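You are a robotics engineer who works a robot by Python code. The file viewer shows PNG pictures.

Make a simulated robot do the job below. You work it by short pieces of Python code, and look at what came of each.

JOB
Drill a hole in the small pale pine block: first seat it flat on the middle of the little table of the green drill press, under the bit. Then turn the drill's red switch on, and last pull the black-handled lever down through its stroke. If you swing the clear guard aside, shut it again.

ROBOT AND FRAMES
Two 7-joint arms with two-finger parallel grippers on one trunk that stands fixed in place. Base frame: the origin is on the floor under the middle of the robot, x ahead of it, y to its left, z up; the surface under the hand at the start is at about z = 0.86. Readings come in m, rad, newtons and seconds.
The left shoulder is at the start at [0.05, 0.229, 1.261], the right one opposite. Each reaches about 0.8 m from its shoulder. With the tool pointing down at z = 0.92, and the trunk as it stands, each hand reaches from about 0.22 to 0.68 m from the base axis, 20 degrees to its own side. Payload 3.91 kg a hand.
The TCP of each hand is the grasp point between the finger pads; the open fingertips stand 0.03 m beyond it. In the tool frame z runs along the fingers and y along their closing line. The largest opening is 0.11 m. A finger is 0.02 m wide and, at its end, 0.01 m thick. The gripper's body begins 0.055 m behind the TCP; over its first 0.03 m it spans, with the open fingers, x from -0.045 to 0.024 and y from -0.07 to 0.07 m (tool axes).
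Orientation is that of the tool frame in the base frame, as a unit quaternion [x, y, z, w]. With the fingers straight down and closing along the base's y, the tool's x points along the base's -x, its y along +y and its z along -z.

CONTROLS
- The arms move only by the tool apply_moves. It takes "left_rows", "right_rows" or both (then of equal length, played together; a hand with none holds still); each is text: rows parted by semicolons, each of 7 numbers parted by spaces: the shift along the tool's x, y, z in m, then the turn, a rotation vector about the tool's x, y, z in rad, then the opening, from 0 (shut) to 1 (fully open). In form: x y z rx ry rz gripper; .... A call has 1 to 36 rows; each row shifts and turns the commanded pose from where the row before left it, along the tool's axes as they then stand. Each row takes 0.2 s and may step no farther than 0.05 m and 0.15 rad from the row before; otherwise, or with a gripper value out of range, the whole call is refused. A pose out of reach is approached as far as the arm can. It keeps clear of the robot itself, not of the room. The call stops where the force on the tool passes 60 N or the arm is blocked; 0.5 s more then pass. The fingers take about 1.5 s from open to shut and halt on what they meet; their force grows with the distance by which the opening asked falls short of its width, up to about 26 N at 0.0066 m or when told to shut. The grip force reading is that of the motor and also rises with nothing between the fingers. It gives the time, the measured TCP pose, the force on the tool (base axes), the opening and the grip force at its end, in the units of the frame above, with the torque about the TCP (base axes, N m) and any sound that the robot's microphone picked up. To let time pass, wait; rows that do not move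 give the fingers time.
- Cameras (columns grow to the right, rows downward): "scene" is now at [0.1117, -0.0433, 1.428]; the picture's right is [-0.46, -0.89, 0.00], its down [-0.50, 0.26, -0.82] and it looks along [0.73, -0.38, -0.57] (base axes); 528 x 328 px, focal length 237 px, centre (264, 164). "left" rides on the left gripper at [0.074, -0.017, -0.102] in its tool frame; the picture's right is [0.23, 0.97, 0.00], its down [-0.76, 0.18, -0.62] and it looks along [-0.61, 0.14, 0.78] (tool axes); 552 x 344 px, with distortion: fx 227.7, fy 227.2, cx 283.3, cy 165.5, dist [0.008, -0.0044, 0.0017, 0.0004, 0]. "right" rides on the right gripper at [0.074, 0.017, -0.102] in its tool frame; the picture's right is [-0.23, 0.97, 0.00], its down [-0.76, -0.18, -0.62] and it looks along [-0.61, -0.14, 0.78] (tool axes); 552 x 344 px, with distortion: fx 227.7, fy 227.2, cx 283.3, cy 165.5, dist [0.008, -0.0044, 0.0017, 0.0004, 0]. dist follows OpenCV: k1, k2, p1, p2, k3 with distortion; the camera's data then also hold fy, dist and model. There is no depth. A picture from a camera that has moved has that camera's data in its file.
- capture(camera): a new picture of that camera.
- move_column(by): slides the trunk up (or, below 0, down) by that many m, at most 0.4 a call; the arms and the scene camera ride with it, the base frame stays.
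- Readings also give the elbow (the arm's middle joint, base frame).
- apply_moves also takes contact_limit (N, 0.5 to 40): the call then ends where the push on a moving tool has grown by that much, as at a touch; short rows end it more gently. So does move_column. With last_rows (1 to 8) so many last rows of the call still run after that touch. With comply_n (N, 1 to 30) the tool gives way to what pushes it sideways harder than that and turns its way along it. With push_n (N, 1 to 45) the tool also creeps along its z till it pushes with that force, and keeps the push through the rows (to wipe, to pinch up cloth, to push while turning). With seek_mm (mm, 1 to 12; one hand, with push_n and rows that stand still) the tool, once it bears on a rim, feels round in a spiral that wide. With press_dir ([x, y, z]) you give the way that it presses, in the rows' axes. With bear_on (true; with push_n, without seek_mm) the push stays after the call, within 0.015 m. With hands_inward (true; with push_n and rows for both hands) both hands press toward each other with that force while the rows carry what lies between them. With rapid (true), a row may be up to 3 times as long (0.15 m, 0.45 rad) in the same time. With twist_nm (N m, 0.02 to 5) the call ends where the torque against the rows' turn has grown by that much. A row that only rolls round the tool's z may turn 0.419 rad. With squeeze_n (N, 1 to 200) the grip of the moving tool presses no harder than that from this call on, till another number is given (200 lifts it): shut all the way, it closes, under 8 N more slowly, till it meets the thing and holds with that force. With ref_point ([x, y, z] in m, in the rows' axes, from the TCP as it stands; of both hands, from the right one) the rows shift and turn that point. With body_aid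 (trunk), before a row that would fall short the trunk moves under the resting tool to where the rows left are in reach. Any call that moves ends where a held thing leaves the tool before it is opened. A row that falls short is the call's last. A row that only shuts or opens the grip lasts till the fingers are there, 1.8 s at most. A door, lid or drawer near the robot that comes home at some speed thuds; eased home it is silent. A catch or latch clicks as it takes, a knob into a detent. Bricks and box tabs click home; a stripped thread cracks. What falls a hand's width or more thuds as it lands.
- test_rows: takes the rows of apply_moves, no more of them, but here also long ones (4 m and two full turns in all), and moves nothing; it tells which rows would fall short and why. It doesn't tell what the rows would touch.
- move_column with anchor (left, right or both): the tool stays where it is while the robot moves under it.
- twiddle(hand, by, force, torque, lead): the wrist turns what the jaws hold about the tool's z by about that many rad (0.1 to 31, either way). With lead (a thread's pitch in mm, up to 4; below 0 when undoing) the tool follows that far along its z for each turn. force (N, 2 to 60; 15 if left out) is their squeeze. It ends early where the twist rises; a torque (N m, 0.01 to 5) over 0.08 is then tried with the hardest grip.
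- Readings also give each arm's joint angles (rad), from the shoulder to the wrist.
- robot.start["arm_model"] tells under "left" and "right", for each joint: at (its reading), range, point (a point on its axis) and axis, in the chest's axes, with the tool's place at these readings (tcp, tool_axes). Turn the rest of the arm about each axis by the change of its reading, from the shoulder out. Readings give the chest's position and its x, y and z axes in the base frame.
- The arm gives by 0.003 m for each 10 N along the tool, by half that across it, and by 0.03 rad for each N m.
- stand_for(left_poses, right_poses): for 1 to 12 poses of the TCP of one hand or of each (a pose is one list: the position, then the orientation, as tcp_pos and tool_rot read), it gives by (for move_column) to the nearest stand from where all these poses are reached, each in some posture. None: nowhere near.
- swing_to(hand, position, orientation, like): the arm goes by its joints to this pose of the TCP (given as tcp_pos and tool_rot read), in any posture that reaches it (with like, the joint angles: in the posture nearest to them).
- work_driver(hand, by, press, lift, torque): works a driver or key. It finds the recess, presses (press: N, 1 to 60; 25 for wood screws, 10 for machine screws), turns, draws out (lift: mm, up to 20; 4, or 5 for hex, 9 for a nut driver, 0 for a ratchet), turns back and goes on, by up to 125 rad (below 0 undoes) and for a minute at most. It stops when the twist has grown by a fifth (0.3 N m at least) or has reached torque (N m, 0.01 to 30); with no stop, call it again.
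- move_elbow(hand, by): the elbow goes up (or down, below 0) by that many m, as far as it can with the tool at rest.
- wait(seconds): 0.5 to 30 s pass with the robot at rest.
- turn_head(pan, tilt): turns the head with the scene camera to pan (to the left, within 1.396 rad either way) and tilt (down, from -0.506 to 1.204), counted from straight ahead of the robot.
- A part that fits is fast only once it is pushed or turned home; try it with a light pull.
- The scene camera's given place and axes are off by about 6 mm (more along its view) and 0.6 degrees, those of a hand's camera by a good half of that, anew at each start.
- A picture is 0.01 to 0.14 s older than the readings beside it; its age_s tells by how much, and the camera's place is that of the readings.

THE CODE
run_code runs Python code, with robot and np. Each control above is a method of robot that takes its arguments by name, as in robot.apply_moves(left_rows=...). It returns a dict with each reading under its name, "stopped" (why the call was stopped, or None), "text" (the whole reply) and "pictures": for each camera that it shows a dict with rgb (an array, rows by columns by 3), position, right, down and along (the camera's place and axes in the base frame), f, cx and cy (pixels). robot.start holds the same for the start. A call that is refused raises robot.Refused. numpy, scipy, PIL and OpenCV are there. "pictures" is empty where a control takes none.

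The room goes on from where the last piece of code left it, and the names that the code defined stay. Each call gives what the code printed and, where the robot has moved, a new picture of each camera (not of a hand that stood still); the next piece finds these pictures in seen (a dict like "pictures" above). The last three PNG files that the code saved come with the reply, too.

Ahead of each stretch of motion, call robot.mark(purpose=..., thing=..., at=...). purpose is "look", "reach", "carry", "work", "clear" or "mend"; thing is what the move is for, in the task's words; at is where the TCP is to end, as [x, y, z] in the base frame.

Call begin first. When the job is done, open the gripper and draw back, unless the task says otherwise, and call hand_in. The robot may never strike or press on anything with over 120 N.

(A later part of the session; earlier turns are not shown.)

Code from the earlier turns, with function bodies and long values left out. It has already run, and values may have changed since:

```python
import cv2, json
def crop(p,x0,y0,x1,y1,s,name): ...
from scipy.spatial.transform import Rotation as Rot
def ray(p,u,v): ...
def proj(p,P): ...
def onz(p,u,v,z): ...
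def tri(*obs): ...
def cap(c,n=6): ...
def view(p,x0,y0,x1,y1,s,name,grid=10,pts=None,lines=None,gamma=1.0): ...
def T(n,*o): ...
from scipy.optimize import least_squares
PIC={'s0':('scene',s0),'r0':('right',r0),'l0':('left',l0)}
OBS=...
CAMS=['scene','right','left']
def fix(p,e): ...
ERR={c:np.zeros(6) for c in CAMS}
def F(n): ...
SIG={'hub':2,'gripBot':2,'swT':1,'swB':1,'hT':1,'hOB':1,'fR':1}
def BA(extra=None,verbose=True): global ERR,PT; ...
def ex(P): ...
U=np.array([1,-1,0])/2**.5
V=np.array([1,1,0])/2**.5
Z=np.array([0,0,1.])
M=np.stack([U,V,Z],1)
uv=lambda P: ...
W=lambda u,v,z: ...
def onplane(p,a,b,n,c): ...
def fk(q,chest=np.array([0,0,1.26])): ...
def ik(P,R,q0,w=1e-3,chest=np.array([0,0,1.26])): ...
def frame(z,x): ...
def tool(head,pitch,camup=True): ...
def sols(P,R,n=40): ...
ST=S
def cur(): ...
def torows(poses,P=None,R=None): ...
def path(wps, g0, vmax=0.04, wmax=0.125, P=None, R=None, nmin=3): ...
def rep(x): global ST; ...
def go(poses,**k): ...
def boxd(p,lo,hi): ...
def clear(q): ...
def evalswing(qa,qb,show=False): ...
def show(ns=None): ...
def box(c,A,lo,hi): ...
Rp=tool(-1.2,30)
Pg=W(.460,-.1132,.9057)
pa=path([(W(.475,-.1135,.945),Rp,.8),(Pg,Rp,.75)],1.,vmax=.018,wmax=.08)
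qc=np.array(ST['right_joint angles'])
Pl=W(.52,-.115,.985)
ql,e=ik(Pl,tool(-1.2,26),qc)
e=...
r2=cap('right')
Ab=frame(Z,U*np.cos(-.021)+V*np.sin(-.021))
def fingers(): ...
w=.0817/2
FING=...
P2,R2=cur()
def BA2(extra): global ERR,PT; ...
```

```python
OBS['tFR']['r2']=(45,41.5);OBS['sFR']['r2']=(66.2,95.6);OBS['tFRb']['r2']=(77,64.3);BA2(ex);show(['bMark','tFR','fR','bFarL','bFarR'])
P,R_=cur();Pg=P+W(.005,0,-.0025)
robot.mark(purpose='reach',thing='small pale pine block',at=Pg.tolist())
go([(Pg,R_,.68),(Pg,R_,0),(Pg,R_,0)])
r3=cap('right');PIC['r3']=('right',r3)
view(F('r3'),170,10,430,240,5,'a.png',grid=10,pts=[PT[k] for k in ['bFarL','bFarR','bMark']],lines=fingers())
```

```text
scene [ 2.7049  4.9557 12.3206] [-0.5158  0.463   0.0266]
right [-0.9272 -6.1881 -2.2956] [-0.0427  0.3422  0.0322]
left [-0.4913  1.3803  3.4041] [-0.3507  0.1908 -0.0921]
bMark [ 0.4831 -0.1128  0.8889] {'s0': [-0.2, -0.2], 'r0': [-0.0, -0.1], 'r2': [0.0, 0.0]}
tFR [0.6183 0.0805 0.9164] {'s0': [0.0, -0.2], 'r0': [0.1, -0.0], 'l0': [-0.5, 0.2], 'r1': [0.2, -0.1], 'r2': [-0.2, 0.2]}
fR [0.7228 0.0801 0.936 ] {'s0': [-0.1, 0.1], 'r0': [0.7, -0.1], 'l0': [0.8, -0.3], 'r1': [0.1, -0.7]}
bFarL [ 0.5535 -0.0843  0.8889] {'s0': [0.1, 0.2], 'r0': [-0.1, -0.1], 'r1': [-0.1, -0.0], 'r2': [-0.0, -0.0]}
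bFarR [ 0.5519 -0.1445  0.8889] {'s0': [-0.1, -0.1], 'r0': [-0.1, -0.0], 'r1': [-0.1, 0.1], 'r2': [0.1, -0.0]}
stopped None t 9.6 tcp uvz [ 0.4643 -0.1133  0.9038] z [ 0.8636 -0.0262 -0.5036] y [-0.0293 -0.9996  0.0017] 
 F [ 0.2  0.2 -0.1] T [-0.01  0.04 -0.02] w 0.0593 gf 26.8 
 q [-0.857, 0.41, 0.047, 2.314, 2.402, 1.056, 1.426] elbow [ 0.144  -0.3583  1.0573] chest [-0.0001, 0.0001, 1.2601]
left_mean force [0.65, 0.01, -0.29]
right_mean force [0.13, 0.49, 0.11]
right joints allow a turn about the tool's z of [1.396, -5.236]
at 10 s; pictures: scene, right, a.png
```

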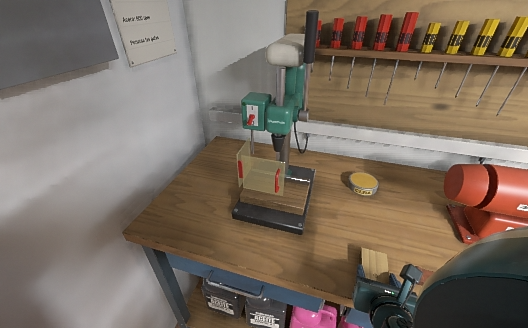

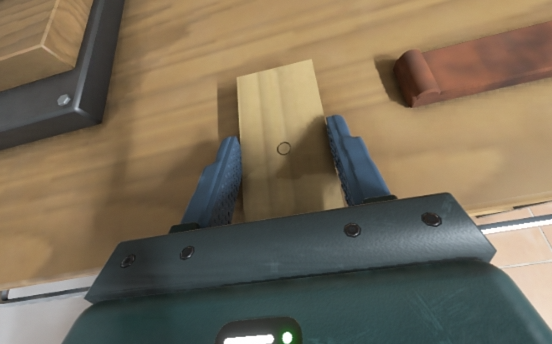

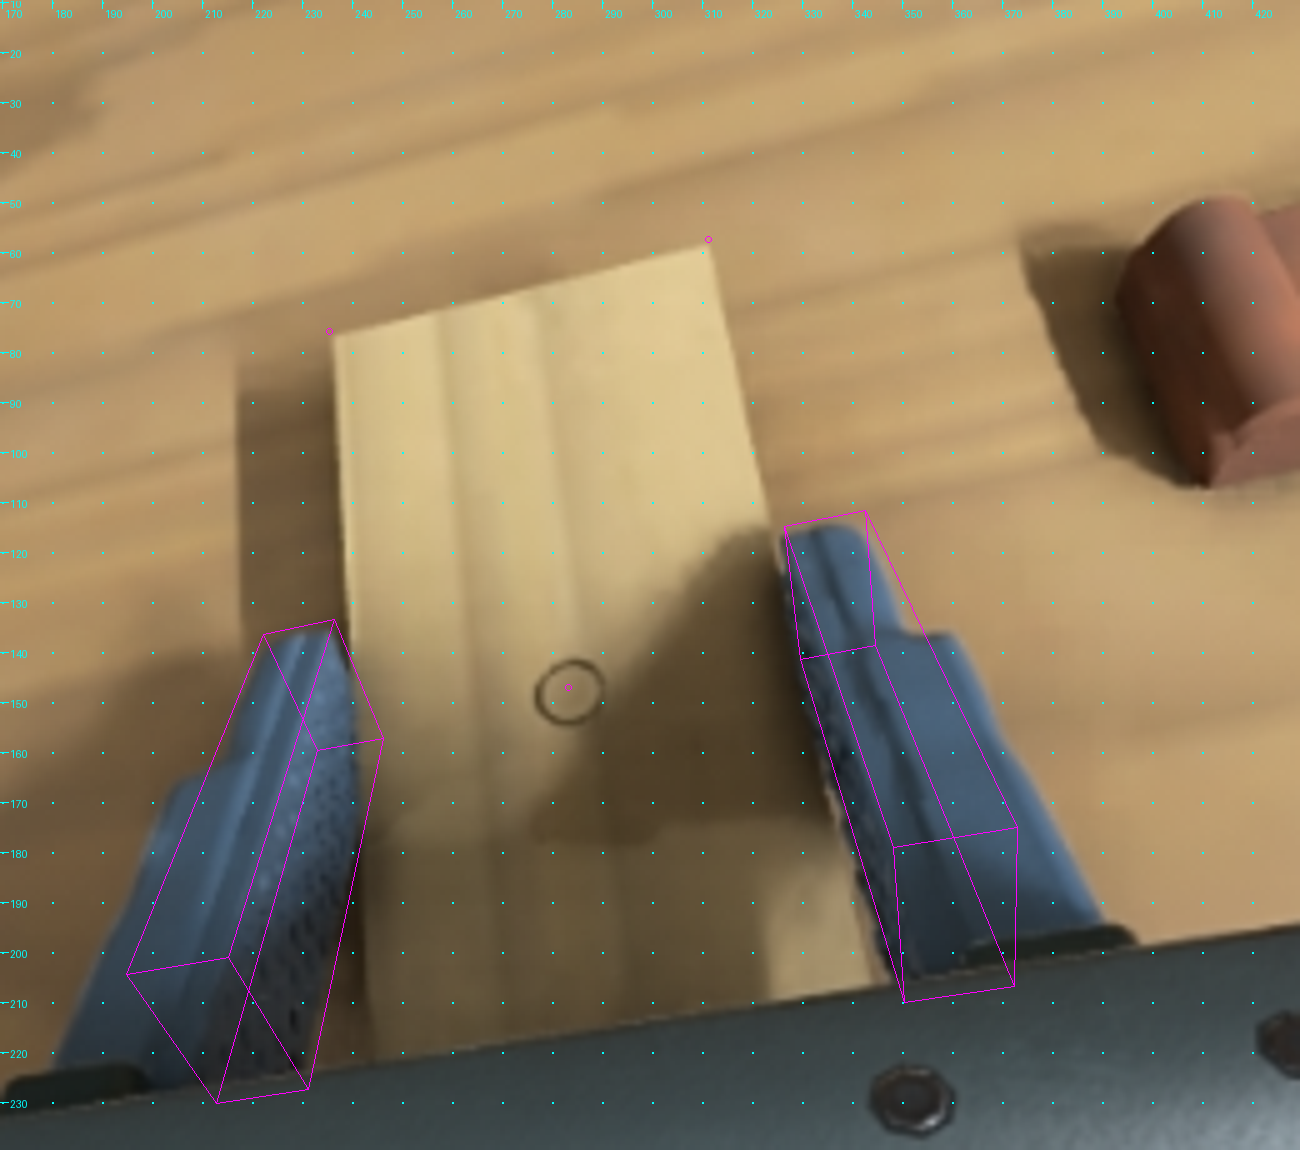

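```python
Pgr,Rgr=cur();qg=np.array(ST['right_joint angles'])
r=F('r3');bm=onz(r,283.5,147.8,.8889);bl=onz(r,235.8,76.7,.8889);br=onz(r,311.5,58.2,.8889)
e1=onz(r,244,220,.8889);e2=onz(r,323,112,.8889)
d=(bl-e1)/np.linalg.norm(bl-e1);print(uv(bm),uv(bl),uv(br),uv(d),uv(((bl+br)/2-bm)/.07))
d=d+((bl+br)/2-bm)/.07;Rb=frame(Z,d)
bT=Rgr.T@(bm-Pgr);RbT=Rgr.T@Rb;print(bT,Rot.from_matrix(RbT).as_euler('xyz',degrees=True))
def sim(pa,q,verbose=False):
    Q=[q]
    for p,r_,g in pa:
        q,e=ik(p,r_,q,3e-3);Q.append(q)
        if verbose: print(q.round(2),round(e,4))
    return np.array(Q)
cands={}
for pit in [5,10,15,20]:
    pa=path([(W(.472,-.113,.935),Rgr,0),(W(.53,-.105,.985),tool(25,pit+5),0),(W(.60,-.075,.995),tool(55,pit),0),(W(.68,0,.995),tool(90,30),0)],0,vmax=.025,wmax=.1)
    Q=sim(pa,qg);cands[pit]=pa
    print(pit,len(pa),np.abs(np.diff(Q,axis=0)).sum(0).round(2),np.abs(np.diff(Q,axis=0)).max(0).round(2),Q[-1].round(2),robot.test_rows(right_rows=torows(pa+[(W(.688,.16,.963),tool(90,30),0)]))['text'])
```

```text
[ 0.4825 -0.1129  0.8889] [ 0.5525 -0.0846  0.8889] [ 0.551  -0.1446  0.8889] [ 0.9998 -0.021   0.    ] [ 0.989  -0.0243  0.    ]
[-0.0037 -0.001   0.0233] [-179.2605  -59.7617   -0.7421]
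5 20 [1.26 0.86 1.22 1.25 0.68 2.24 0.68] [0.19 0.12 0.17 0.1  0.1  0.2  0.08] [ 0.07  1.12 -0.05  1.28  2.15 -1.06  1.77] every row is in reach
10 19 [1.34 0.87 1.27 1.26 0.51 2.18 0.5 ] [0.27 0.12 0.22 0.11 0.08 0.17 0.05] [ 0.09  1.19 -0.16  1.28  2.28 -1.    1.72] every row is in reach
15 19 [1.49 0.99 1.4  1.28 0.66 2.14 0.45] [0.39 0.11 0.3  0.12 0.15 0.15 0.09] [ 0.12  1.24 -0.26  1.28  2.37 -0.96  1.68] every row is in reach
20 18 [1.58 1.14 1.54 1.3  0.93 2.13 0.53] [0.56 0.11 0.43 0.13 0.24 0.17 0.16] [ 0.13  1.26 -0.29  1.28  2.39 -0.95  1.67] every row is in reach
at 10 s; pictures: scene
```

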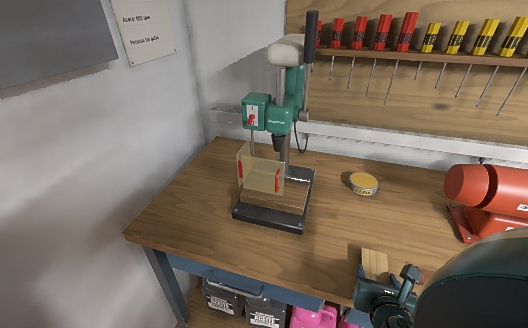

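```python
robot.mark(purpose='carry',thing='small pale pine block',at=W(.688,.159,.962).tolist())
go(path([(W(.472,-.113,.932),Rgr,0)],0,vmax=.012))
r4=cap('right')
def markpos(p,c=(283,148),h=14):
    g=cv2.cvtColor(p['rgb'],cv2.COLOR_RGB2GRAY).astype(np.float32)
    b=cv2.morphologyEx(g,cv2.MORPH_BLACKHAT,np.ones((5,5)))/(cv2.blur(g,(7,7))+1)
    b=b[c[1]-h:c[1]+h+1,c[0]-h:c[0]+h+1];ys,xs=np.nonzero(b>.45*b.max())
    (x,y),ax,_=cv2.fitEllipse(np.stack([xs,ys],1).astype(np.float32));return np.array([x+c[0]-h,y+c[1]-h]),ax
print(markpos(r3),markpos(r4))
P,R_=cur()
def blocklines():
    P,R_=cur();return box(P+R_@bT,R_@RbT,[-.07,-.03,-.03],[.07,.03,0])
view(fix(r4,ERR['right']),170,10,430,240,5,'a.png',lines=blocklines())
```

```text
stopped None t 10.9 tcp uvz [ 0.4715 -0.1121  0.932 ] z [ 0.8636 -0.0262 -0.5036] y [-0.0293 -0.9996  0.0017] 
 F [-0.6  0.2 -1.2] T [-0.    0.03  0.02] w 0.0593 gf 26.1 
 q [-0.86, 0.443, 0.096, 2.396, 2.491, 1.114, 1.358] elbow [ 0.1511 -0.3617  1.0649] chest [-0.0, 0.0001, 1.2601]
right joints allow a turn about the tool's z of [1.396, -5.236]
(array([283.6101, 148.1257]), (11.403263092041016, 13.317110061645508)) (array([283.6771, 148.1144]), (11.836746215820312, 13.211664199829102))
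at 11 s; pictures: scene, right, a.png
```

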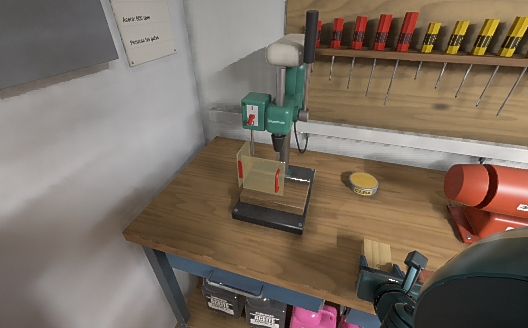

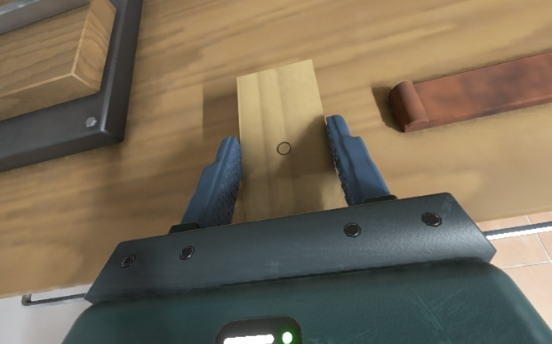

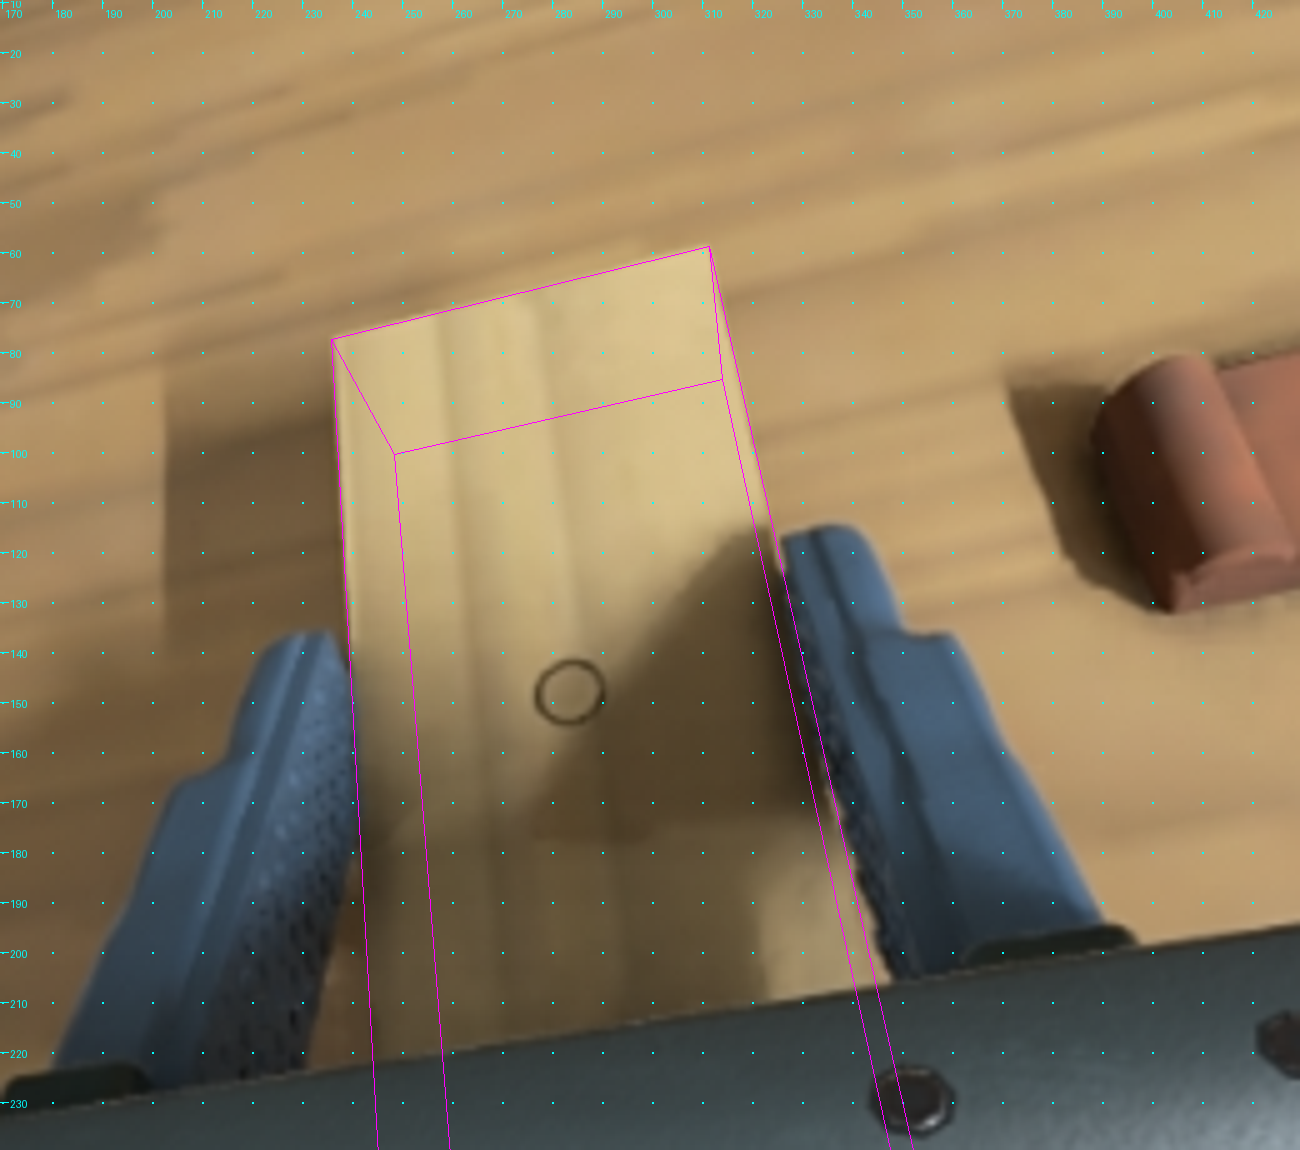

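```python
Rpl=frame(Z,V)@RbT.T
pa=path([(W(.53,-.105,.985),tool(25,12),0),(W(.60,-.075,.997),tool(55,7),0),(W(.683,.005,.992),Rpl,0)],0,vmax=.025,wmax=.085)
t=robot.test_rows(right_rows=torows(pa+[(W(.688,.16,.963),Rpl,0)]))['text'];print(len(pa),t)
if t=='every row is in reach':
    go(pa)
    r5=cap('right');PIC['r5']=('right',r5);s5=cap('scene');PIC['s5']=('scene',s5)
    print(markpos(r5))
    TAB=box(np.zeros(3),M,[.6178,.0795,.888],[.7578,.2795,.917])+box(np.zeros(3),M,[.723,.0795,.917],[.735,.2795,.937])
    view(F('r5'),170,0,430,240,5,'a.png',lines=blocklines()+TAB)
```

```text
22 every row is in reach
stopped None t 15.8 tcp uvz [0.6828 0.0068 0.9934] z [ 0.0043  0.8623 -0.5063] y [ 1.     -0.0026  0.0039] 
 F [-0.1  0.1 -0.5] T [-0.06  0.   -0.03] w 0.0593 gf 25.9 
 q [0.106, 1.126, -0.091, 1.274, 2.15, -1.037, 1.777] elbow [ 0.4175 -0.2988  1.1265] chest [-0.0001, -0.0, 1.2599]
right joints allow a turn about the tool's z of [1.396, -4.887]
(array([283.4188, 147.7852]), (11.910497665405273, 13.252364158630371))
at 16 s; pictures: scene, right, a.png
```

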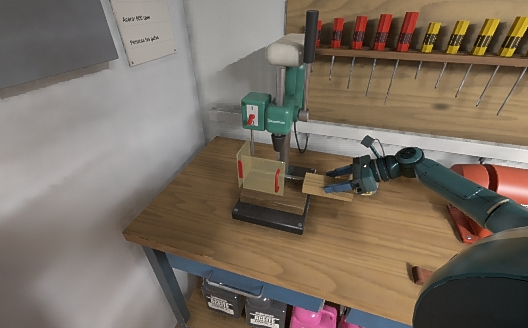

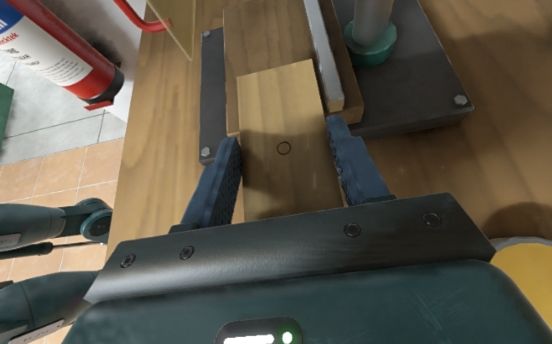

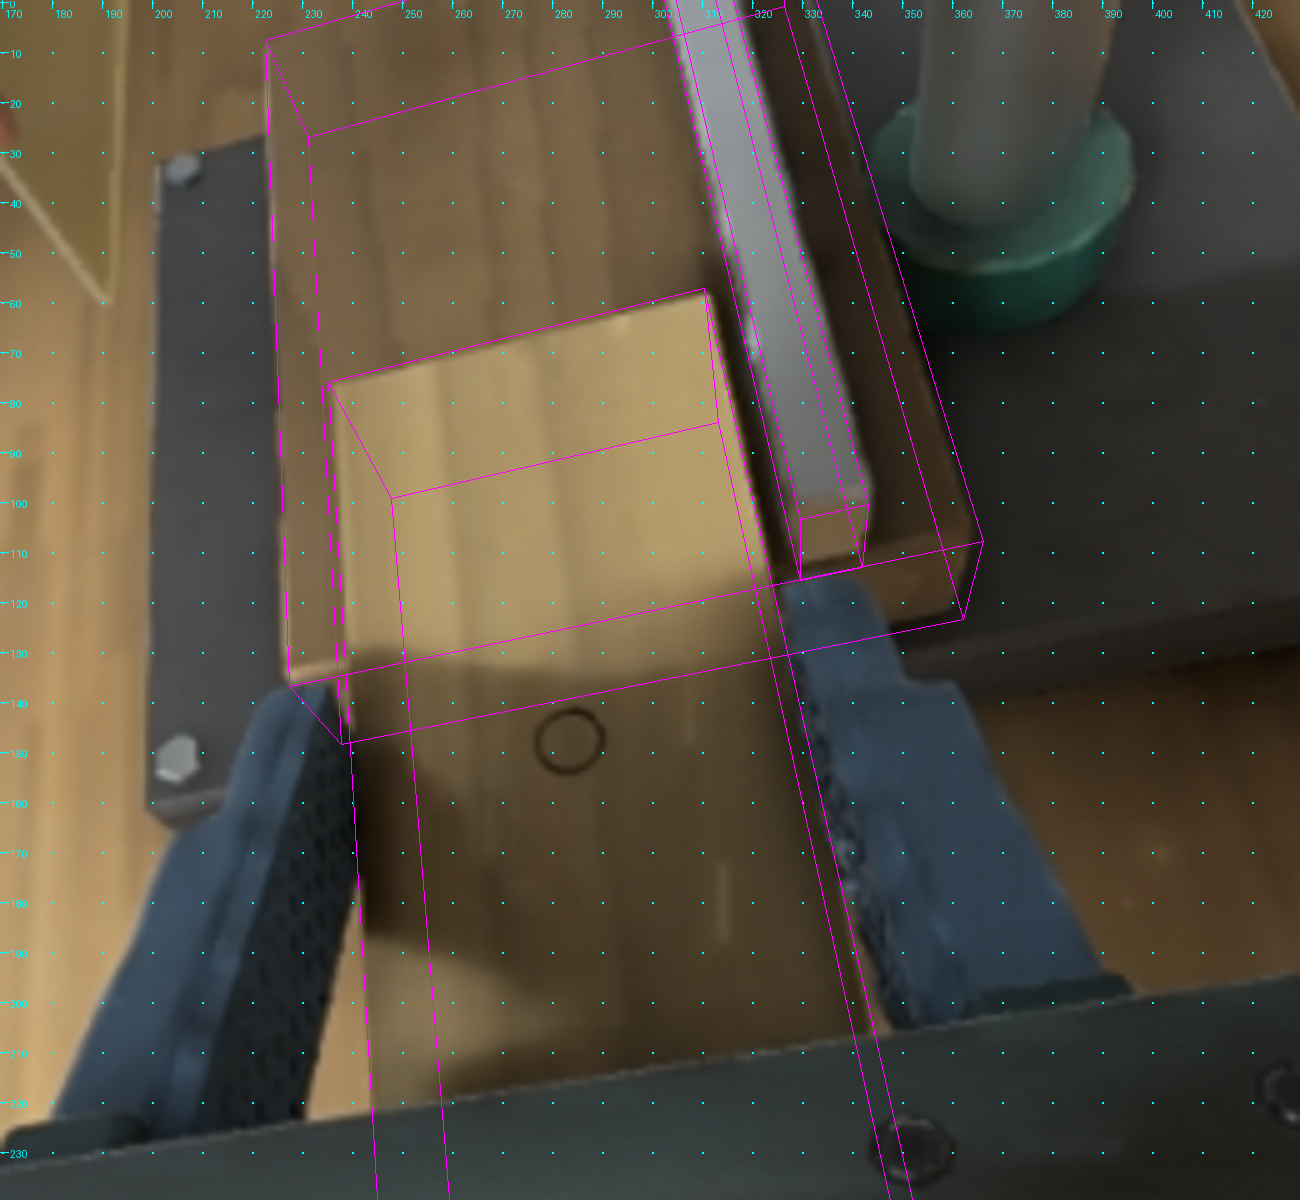

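```python
OBS['sFR']['r5']=(204.8,151.3);OBS['sFL']['r5']=(205.8,33);OBS['sBR']['r5']=(460.3,100);OBS['tFR']['r5']=(227.3,134.5);OBS['gBR']['r5']=(190.8,60);OBS['fR']['r5']=(329,100.3);OBS['tBRb']['r5']=(361,120.5)
BA2(ex);show()
view(F('r5'),420,70,500,130,10,'a.png',pts=[PT['sBR']])
view(F('s5'),230,120,420,230,6,'b.png',lines=blocklines()+TAB,grid=0)
```

```text
scene [2.7343 4.5807 9.3348] [-0.4267  0.3924  0.119 ]
right [-1.0382 -5.6412 -4.0319] [-0.0743  0.3355  0.1141]
left [0.2656 1.6907 1.456 ] [-0.4494  0.2105 -0.0961]
sFR [0.5786 0.0819 0.8909] {'s0': [0.0, 0.1], 'r0': [0.4, 0.3], 'l0': [0.3, -0.2], 'r1': [0.6, 0.2], 'r2': [-0.5, -0.1], 'r5': [0.6, 0.2]}
sBR [0.8556 0.0819 0.8897] {'s0': [-0.1, -0.0], 'r0': [0.1, 0.3], 'l0': [0.0, 0.1], 'r1': [-0.3, -0.8], 'r5': [-0.3, 0.3]}
sFL [0.5788 0.2775 0.891 ] {'s0': [0.0, -0.0], 'l0': [0.1, 0.3], 'r5': [-0.1, 0.2]}
tFR [0.6178 0.0812 0.9175] {'s0': [-0.0, -0.2], 'r0': [0.3, -0.1], 'l0': [-0.4, 0.2], 'r1': [0.2, -0.2], 'r2': [-0.5, 0.4], 'r5': [0.3, 0.4]}
fR [0.7234 0.0817 0.9368] {'s0': [-0.4, 0.1], 'r0': [1.0, 0.2], 'l0': [1.0, -0.0], 'r1': [-0.4, -0.7], 'r5': [0.1, 0.8]}
gTR [0.6051 0.1409 1.0764] {'s0': [0.2, 0.2], 'r0': [0.2, 0.2]}
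gBR [0.6036 0.1409 0.9649] {'s0': [0.1, -0.1], 'r0': [0.7, 0.2], 'l0': [-0.2, -0.2], 'r5': [0.1, 0.1]}
hT [0.6034 0.1551 1.0542] {'s0': [0.0, 0.1], 'r0': [0.1, 0.2], 'l0': [-0.1, -0.1]}
hOB [0.5774 0.154  0.9983] {'s0': [0.2, 0.3], 'r0': [0.2, 0.2], 'l0': [-0.1, 0.1]}
swT [0.641  0.2467 1.155 ] {'s0': [0.1, 0.1], 'r0': [0.1, 0.1]}
swB [0.6629 0.2474 1.1628] {'s0': [0.1, 0.1], 'r0': [0.1, 0.1]}
hub [0.7157 0.1173 1.1616] {'s0': [0.1, -0.0], 'r0': [-0.0, -0.1], 'l0': [0.0, 0.1]}
tin [ 0.8433 -0.0993  0.8934] {'s0': [0.2, 0.1], 'r0': [0.1, 0.1], 'l0': [0.0, 0.0]}
bFarL [ 0.553  -0.084   0.8895] {'s0': [0.1, 0.2], 'r0': [-0.1, -0.2], 'r1': [-0.0, -0.3], 'r2': [-0.2, 0.1]}
bFarR [ 0.5512 -0.1444  0.8896] {'s0': [-0.0, -0.1], 'r0': [-0.1, -0.2], 'r1': [0.1, -0.2], 'r2': [-0.1, 0.1]}
bMark [ 0.4824 -0.1127  0.8894] {'s0': [-0.1, -0.2], 'r0': [-0.0, -0.3], 'r2': [-0.0, -0.0]}
gripBot [0.7073 0.1224 1.2962] {'s0': [-1.2, 0.4], 'l0': [-0.6, -0.3]}
tFRb [0.6178 0.0802 0.89  ] {'r1': [0.3, -0.2], 's0': [-0.1, -0.1], 'r0': [-0.2, 0.1], 'l0': [0.0, -0.0], 'r2': [-0.3, 0.2]}
tBRb [0.758  0.0824 0.8873] {'r1': [-0.4, 0.2], 'r0': [0.2, 0.2], 'r5': [0.2, 0.5]}
at 16 s; pictures: a.png, b.png
```

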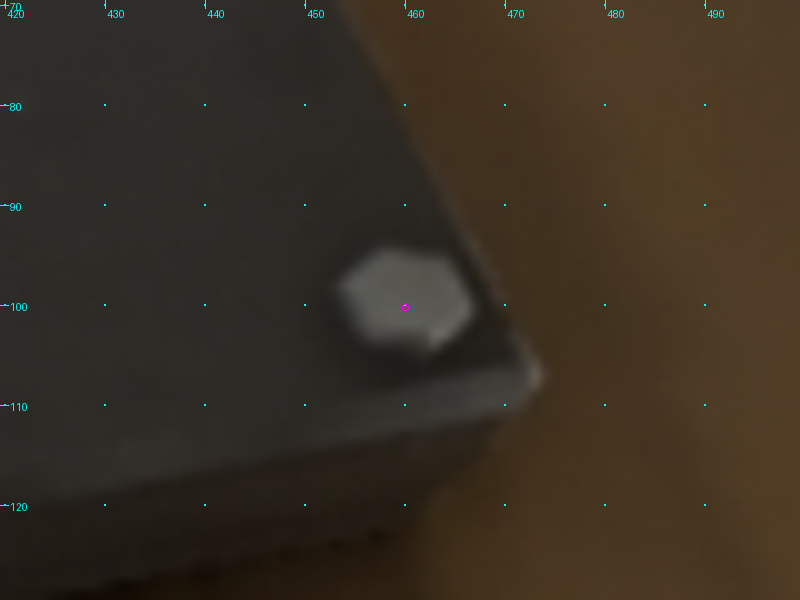

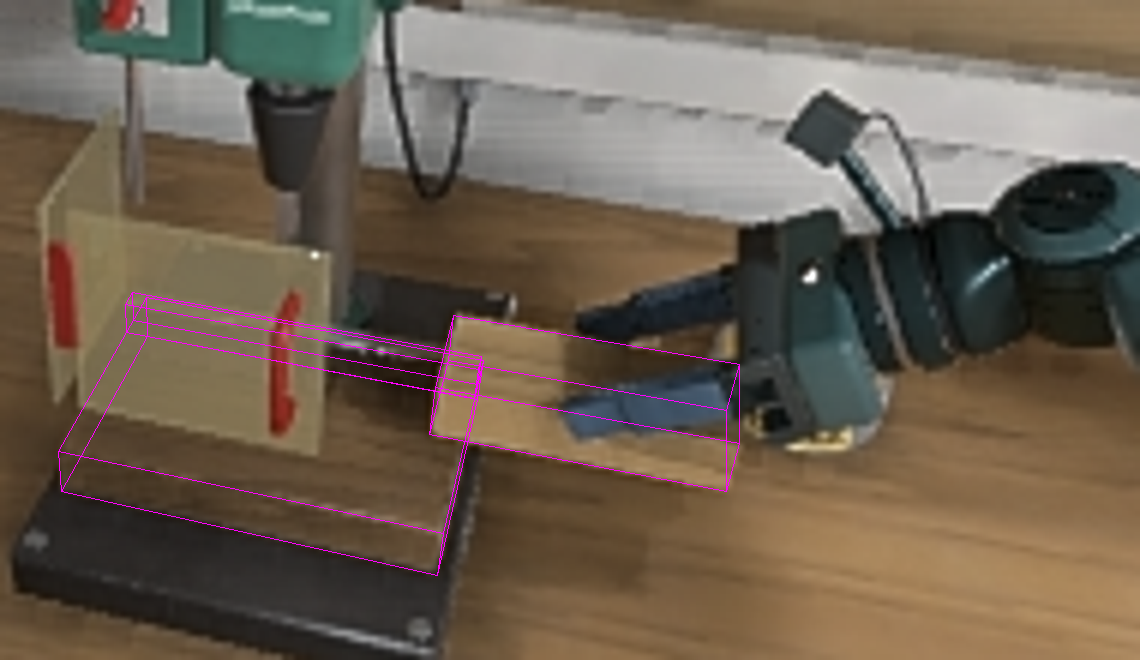

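```python
Ppl=W(.6875,.1797,.948)-Rpl@bT;print(uv(Ppl))
robot.mark(purpose='carry',thing='small pale pine block',at=Ppl.tolist())
go(path([(Ppl+W(-.002,-.082,.013),Rpl,0)],0,vmax=.022))
r6=cap('right');PIC['r6']=('right',r6)
TAB=box(np.zeros(3),M,[.6172,.0802,.888],[.7572,.2802,.918])+box(np.zeros(3),M,[.7228,.0802,.918],[.735,.2802,.938])
view(F('r6'),170,0,430,240,5,'a.png',lines=blocklines()+TAB,pts=[W(.6875,.1797,z) for z in [.97,.98,.99,1.0]])
```

```text
[0.6883 0.1615 0.9629]
stopped None t 16.9 tcp uvz [0.6867 0.0794 0.9754] z [ 0.0038  0.8655 -0.5009] y [ 1.     -0.0041  0.0005] 
 F [-0.3 -0.1 -0.6] T [-0.02  0.05 -0.01] w 0.0593 gf 26.0 
 q [0.368, 0.974, -0.278, 1.203, 1.983, -0.995, 1.862] elbow [ 0.4346 -0.2482  1.1037] chest [0.0001, 0.0001, 1.2599]
right joints allow a turn about the tool's z of [1.222, -4.887]
at 17 s; pictures: scene, right, a.png
```

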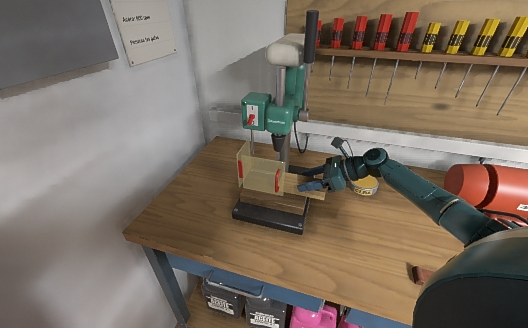

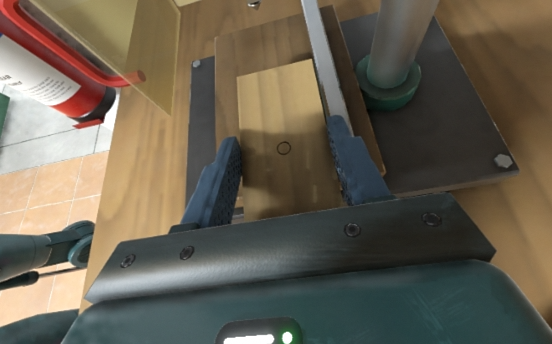

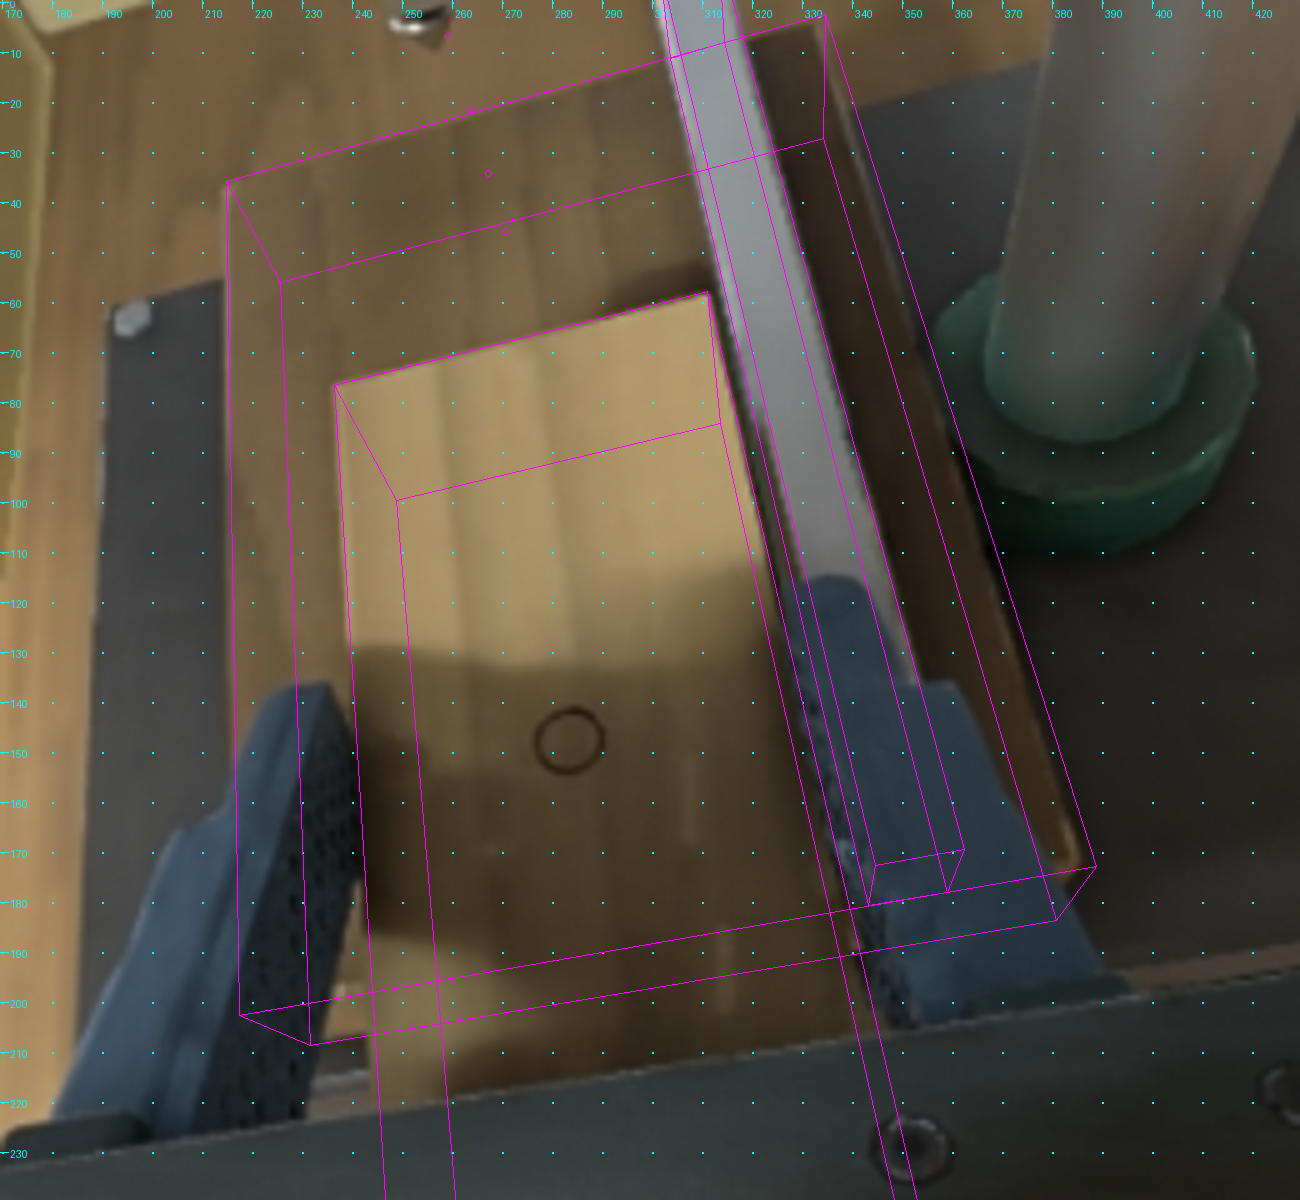

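```python
print('bit',uv(onplane(F('r6'),256.3,9.8,V,.1797)))
Ppl=W(.6865,.1797,.948)-Rpl@bT
go(path([(Ppl+W(0,-.02,.011),Rpl,0),(Ppl+W(0,0,.005),Rpl,0)],0,vmax=.018))
if ST['stopped'] is None and np.linalg.norm(ST['right_ft_force'])<3:
    r7=cap('right');PIC['r7']=('right',r7)
    go([(Ppl+W(0,0,z),Rpl,0) for z in [.003,.001,-.0005,-.002,-.0035,-.005]],contact_limit=3)
    r8=cap('right');PIC['r8']=('right',r8);s8=cap('scene');PIC['s8']=('scene',s8)
    view(F('r8'),170,0,430,240,5,'a.png',lines=blocklines()+TAB,pts=[W(.6865,.1797,z) for z in [.948,.998]])
    view(F('s8'),230,120,380,240,8,'b.png',grid=0)
```

```text
bit [0.6851 0.1797 0.9987]
stopped None t 18.5 tcp uvz [0.6872 0.16   0.967 ] z [ 0.0029  0.8653 -0.5013] y [ 1.     -0.0025  0.0015] 
 F [-0.4  0.3 -0.9] T [-0.04 -0.    0.02] w 0.0593 gf 25.7 
 q [0.578, 0.808, -0.414, 1.094, 1.827, -0.953, 1.937] elbow [ 0.4487 -0.1865  1.0886] chest [-0.0, -0.0, 1.2599]
right joints allow a turn about the tool's z of [1.047, -4.887]
stopped stopped in row 5 (right hand): the force on the tool changed by as much as was asked; the commanded pose now lies on the row's line, as far along as the tool got t 20.0 tcp uvz [0.687  0.1627 0.9627] z [ 0.0122  0.8641 -0.5032] y [ 0.9999 -0.013   0.0018] 
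 F [ 0.1  0.1 -0.5] T [-0.01  0.05  0.  ] w 0.0593 gf 25.6 
 q [0.574, 0.803, -0.417, 1.094, 1.819, -0.939, 1.941] elbow [ 0.4493 -0.1829  1.0874] chest [-0.0001, 0.0002, 1.2598]
right joints allow a turn about the tool's z of [1.047, -4.887]
stopped in row 5 (right hand) the force on the tool changed by as much as was asked; the commanded pose now lies on the row's line, as far along as the tool got
at 20 s; pictures: scene, right, a.png, b.png
```

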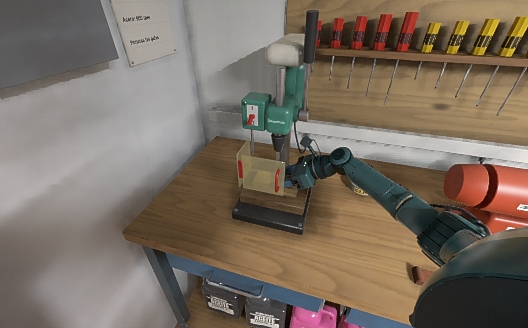

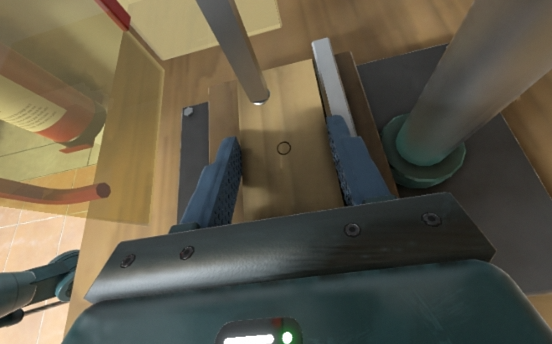

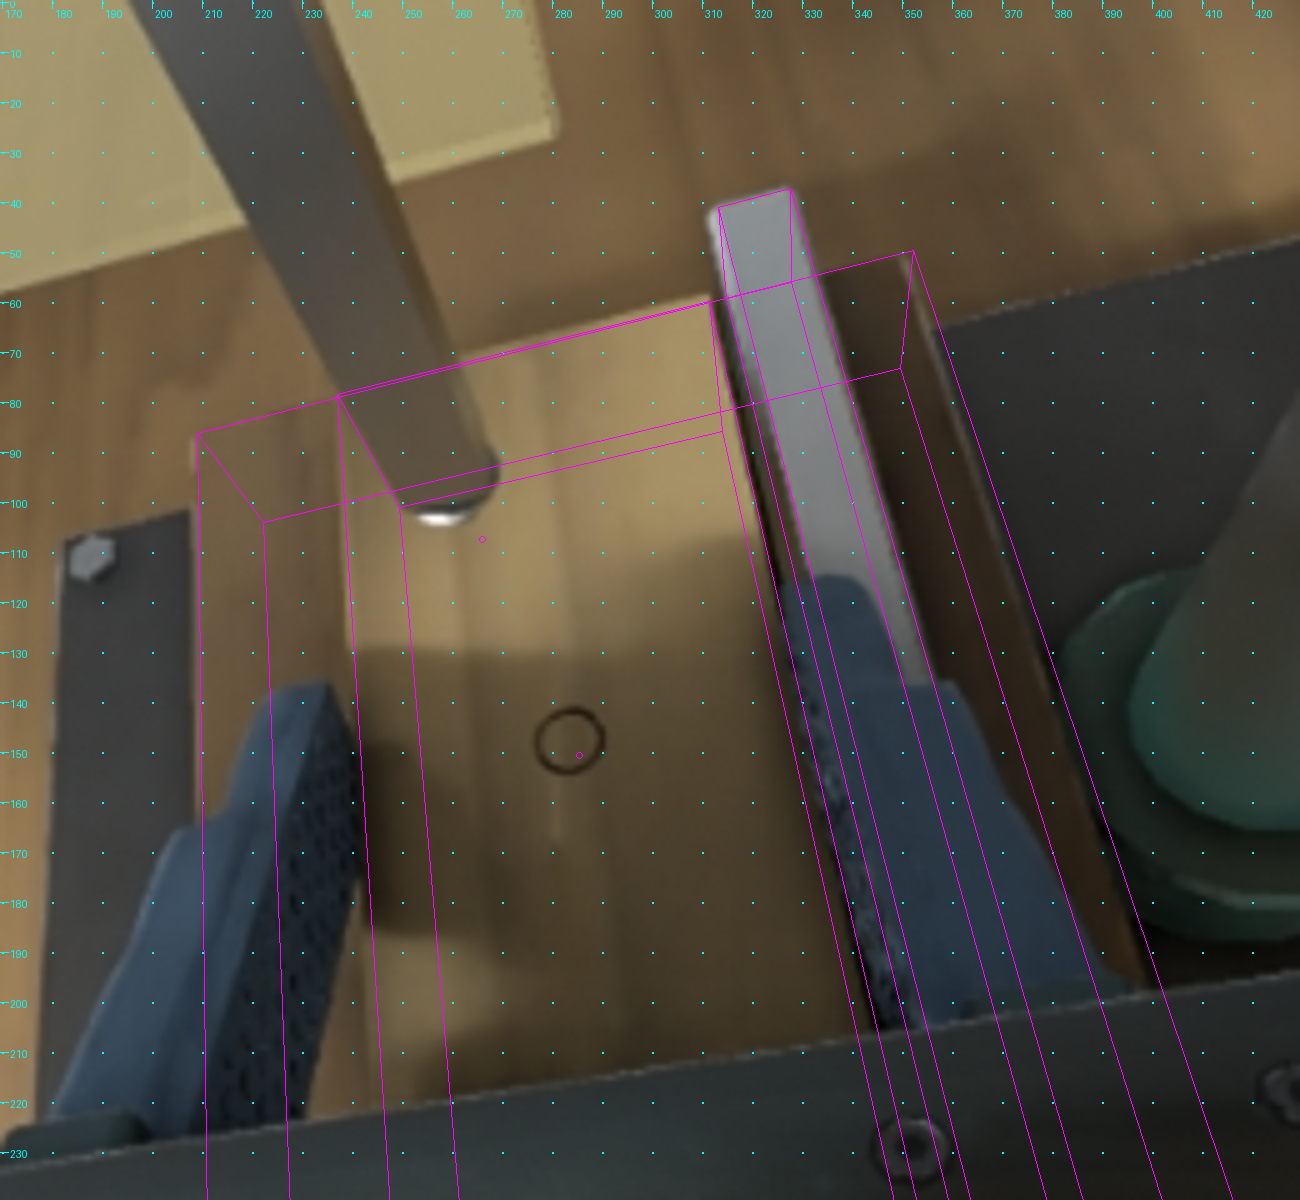

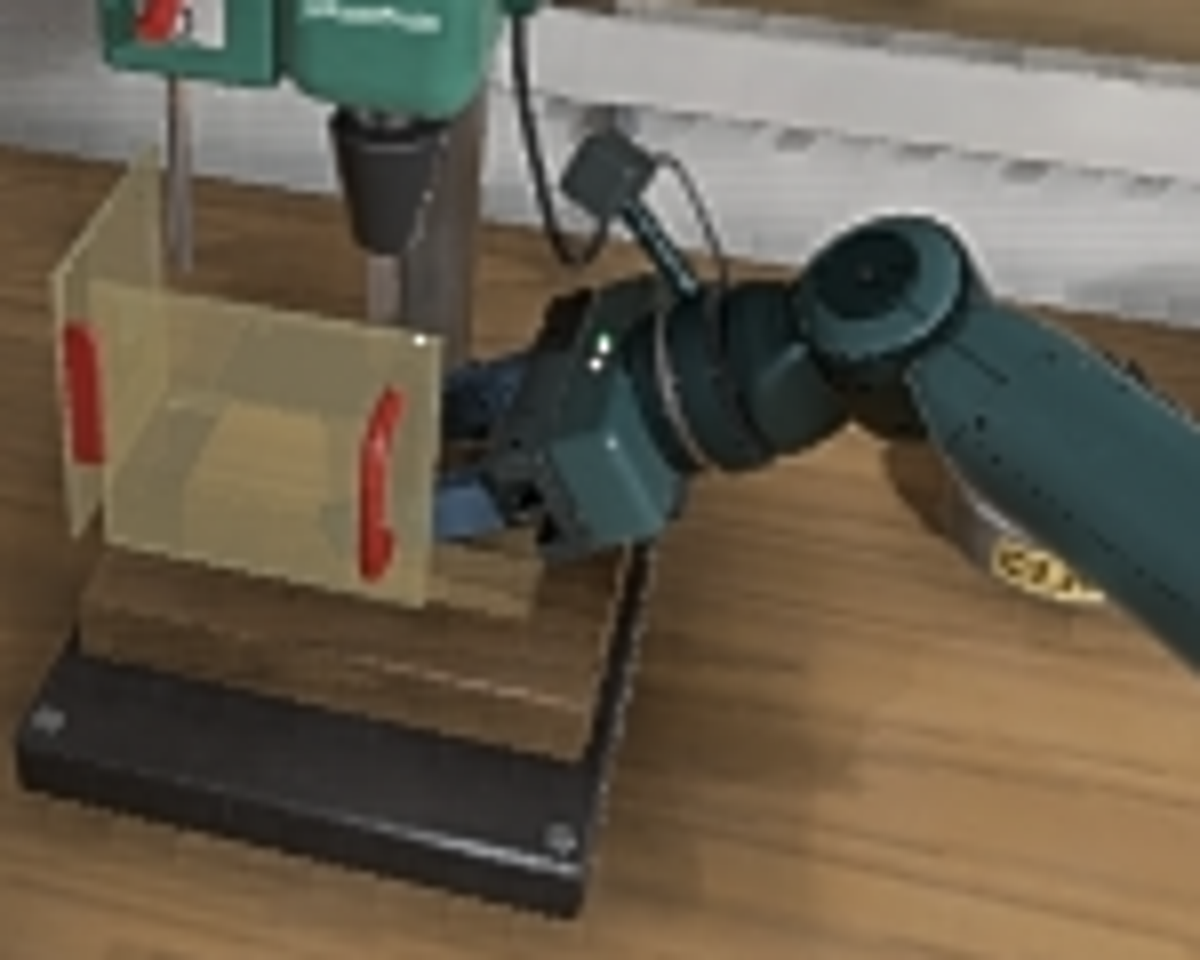

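```python
P,R_=cur()
Pout=W(.68,.06,1.0)
robot.mark(purpose='clear',thing='small pale pine block',at=Pout.tolist())
pa=[(P,R_,.68)]+path([(P+W(0,-.022,.014),R_,.68),(Pout,R_,.68)],.68,vmax=.025)
go(pa)
r9=cap('right');PIC['r9']=('right',r9);s9=cap('scene');PIC['s9']=('scene',s9)
BL=box(W(.686,.1805,.948),frame(Z,V),[-.07,-.03,-.03],[.07,.03,0])
view(F('r9'),170,0,430,240,5,'a.png',lines=BL,pts=[W(.686,.1805,z) for z in [.948,.998]])
view(F('s9'),230,120,380,240,8,'b.png',grid=0)
```

```text
stopped None t 22.0 tcp uvz [0.6802 0.0611 1.0009] z [ 0.0154  0.8647 -0.5021] y [ 0.9999 -0.0159  0.0032] 
 F [-0.1 -0.4  0. ] T [-0.04  0.02  0.  ] w 0.0753 gf 0.1 
 q [0.267, 1.054, -0.197, 1.312, 2.012, -0.986, 1.92] elbow [ 0.4299 -0.273   1.1129] chest [-0.0002, 0.0001, 1.2599]
right joints allow a turn about the tool's z of [1.222, -4.887]
at 22 s; pictures: scene, right, a.png, b.png
```

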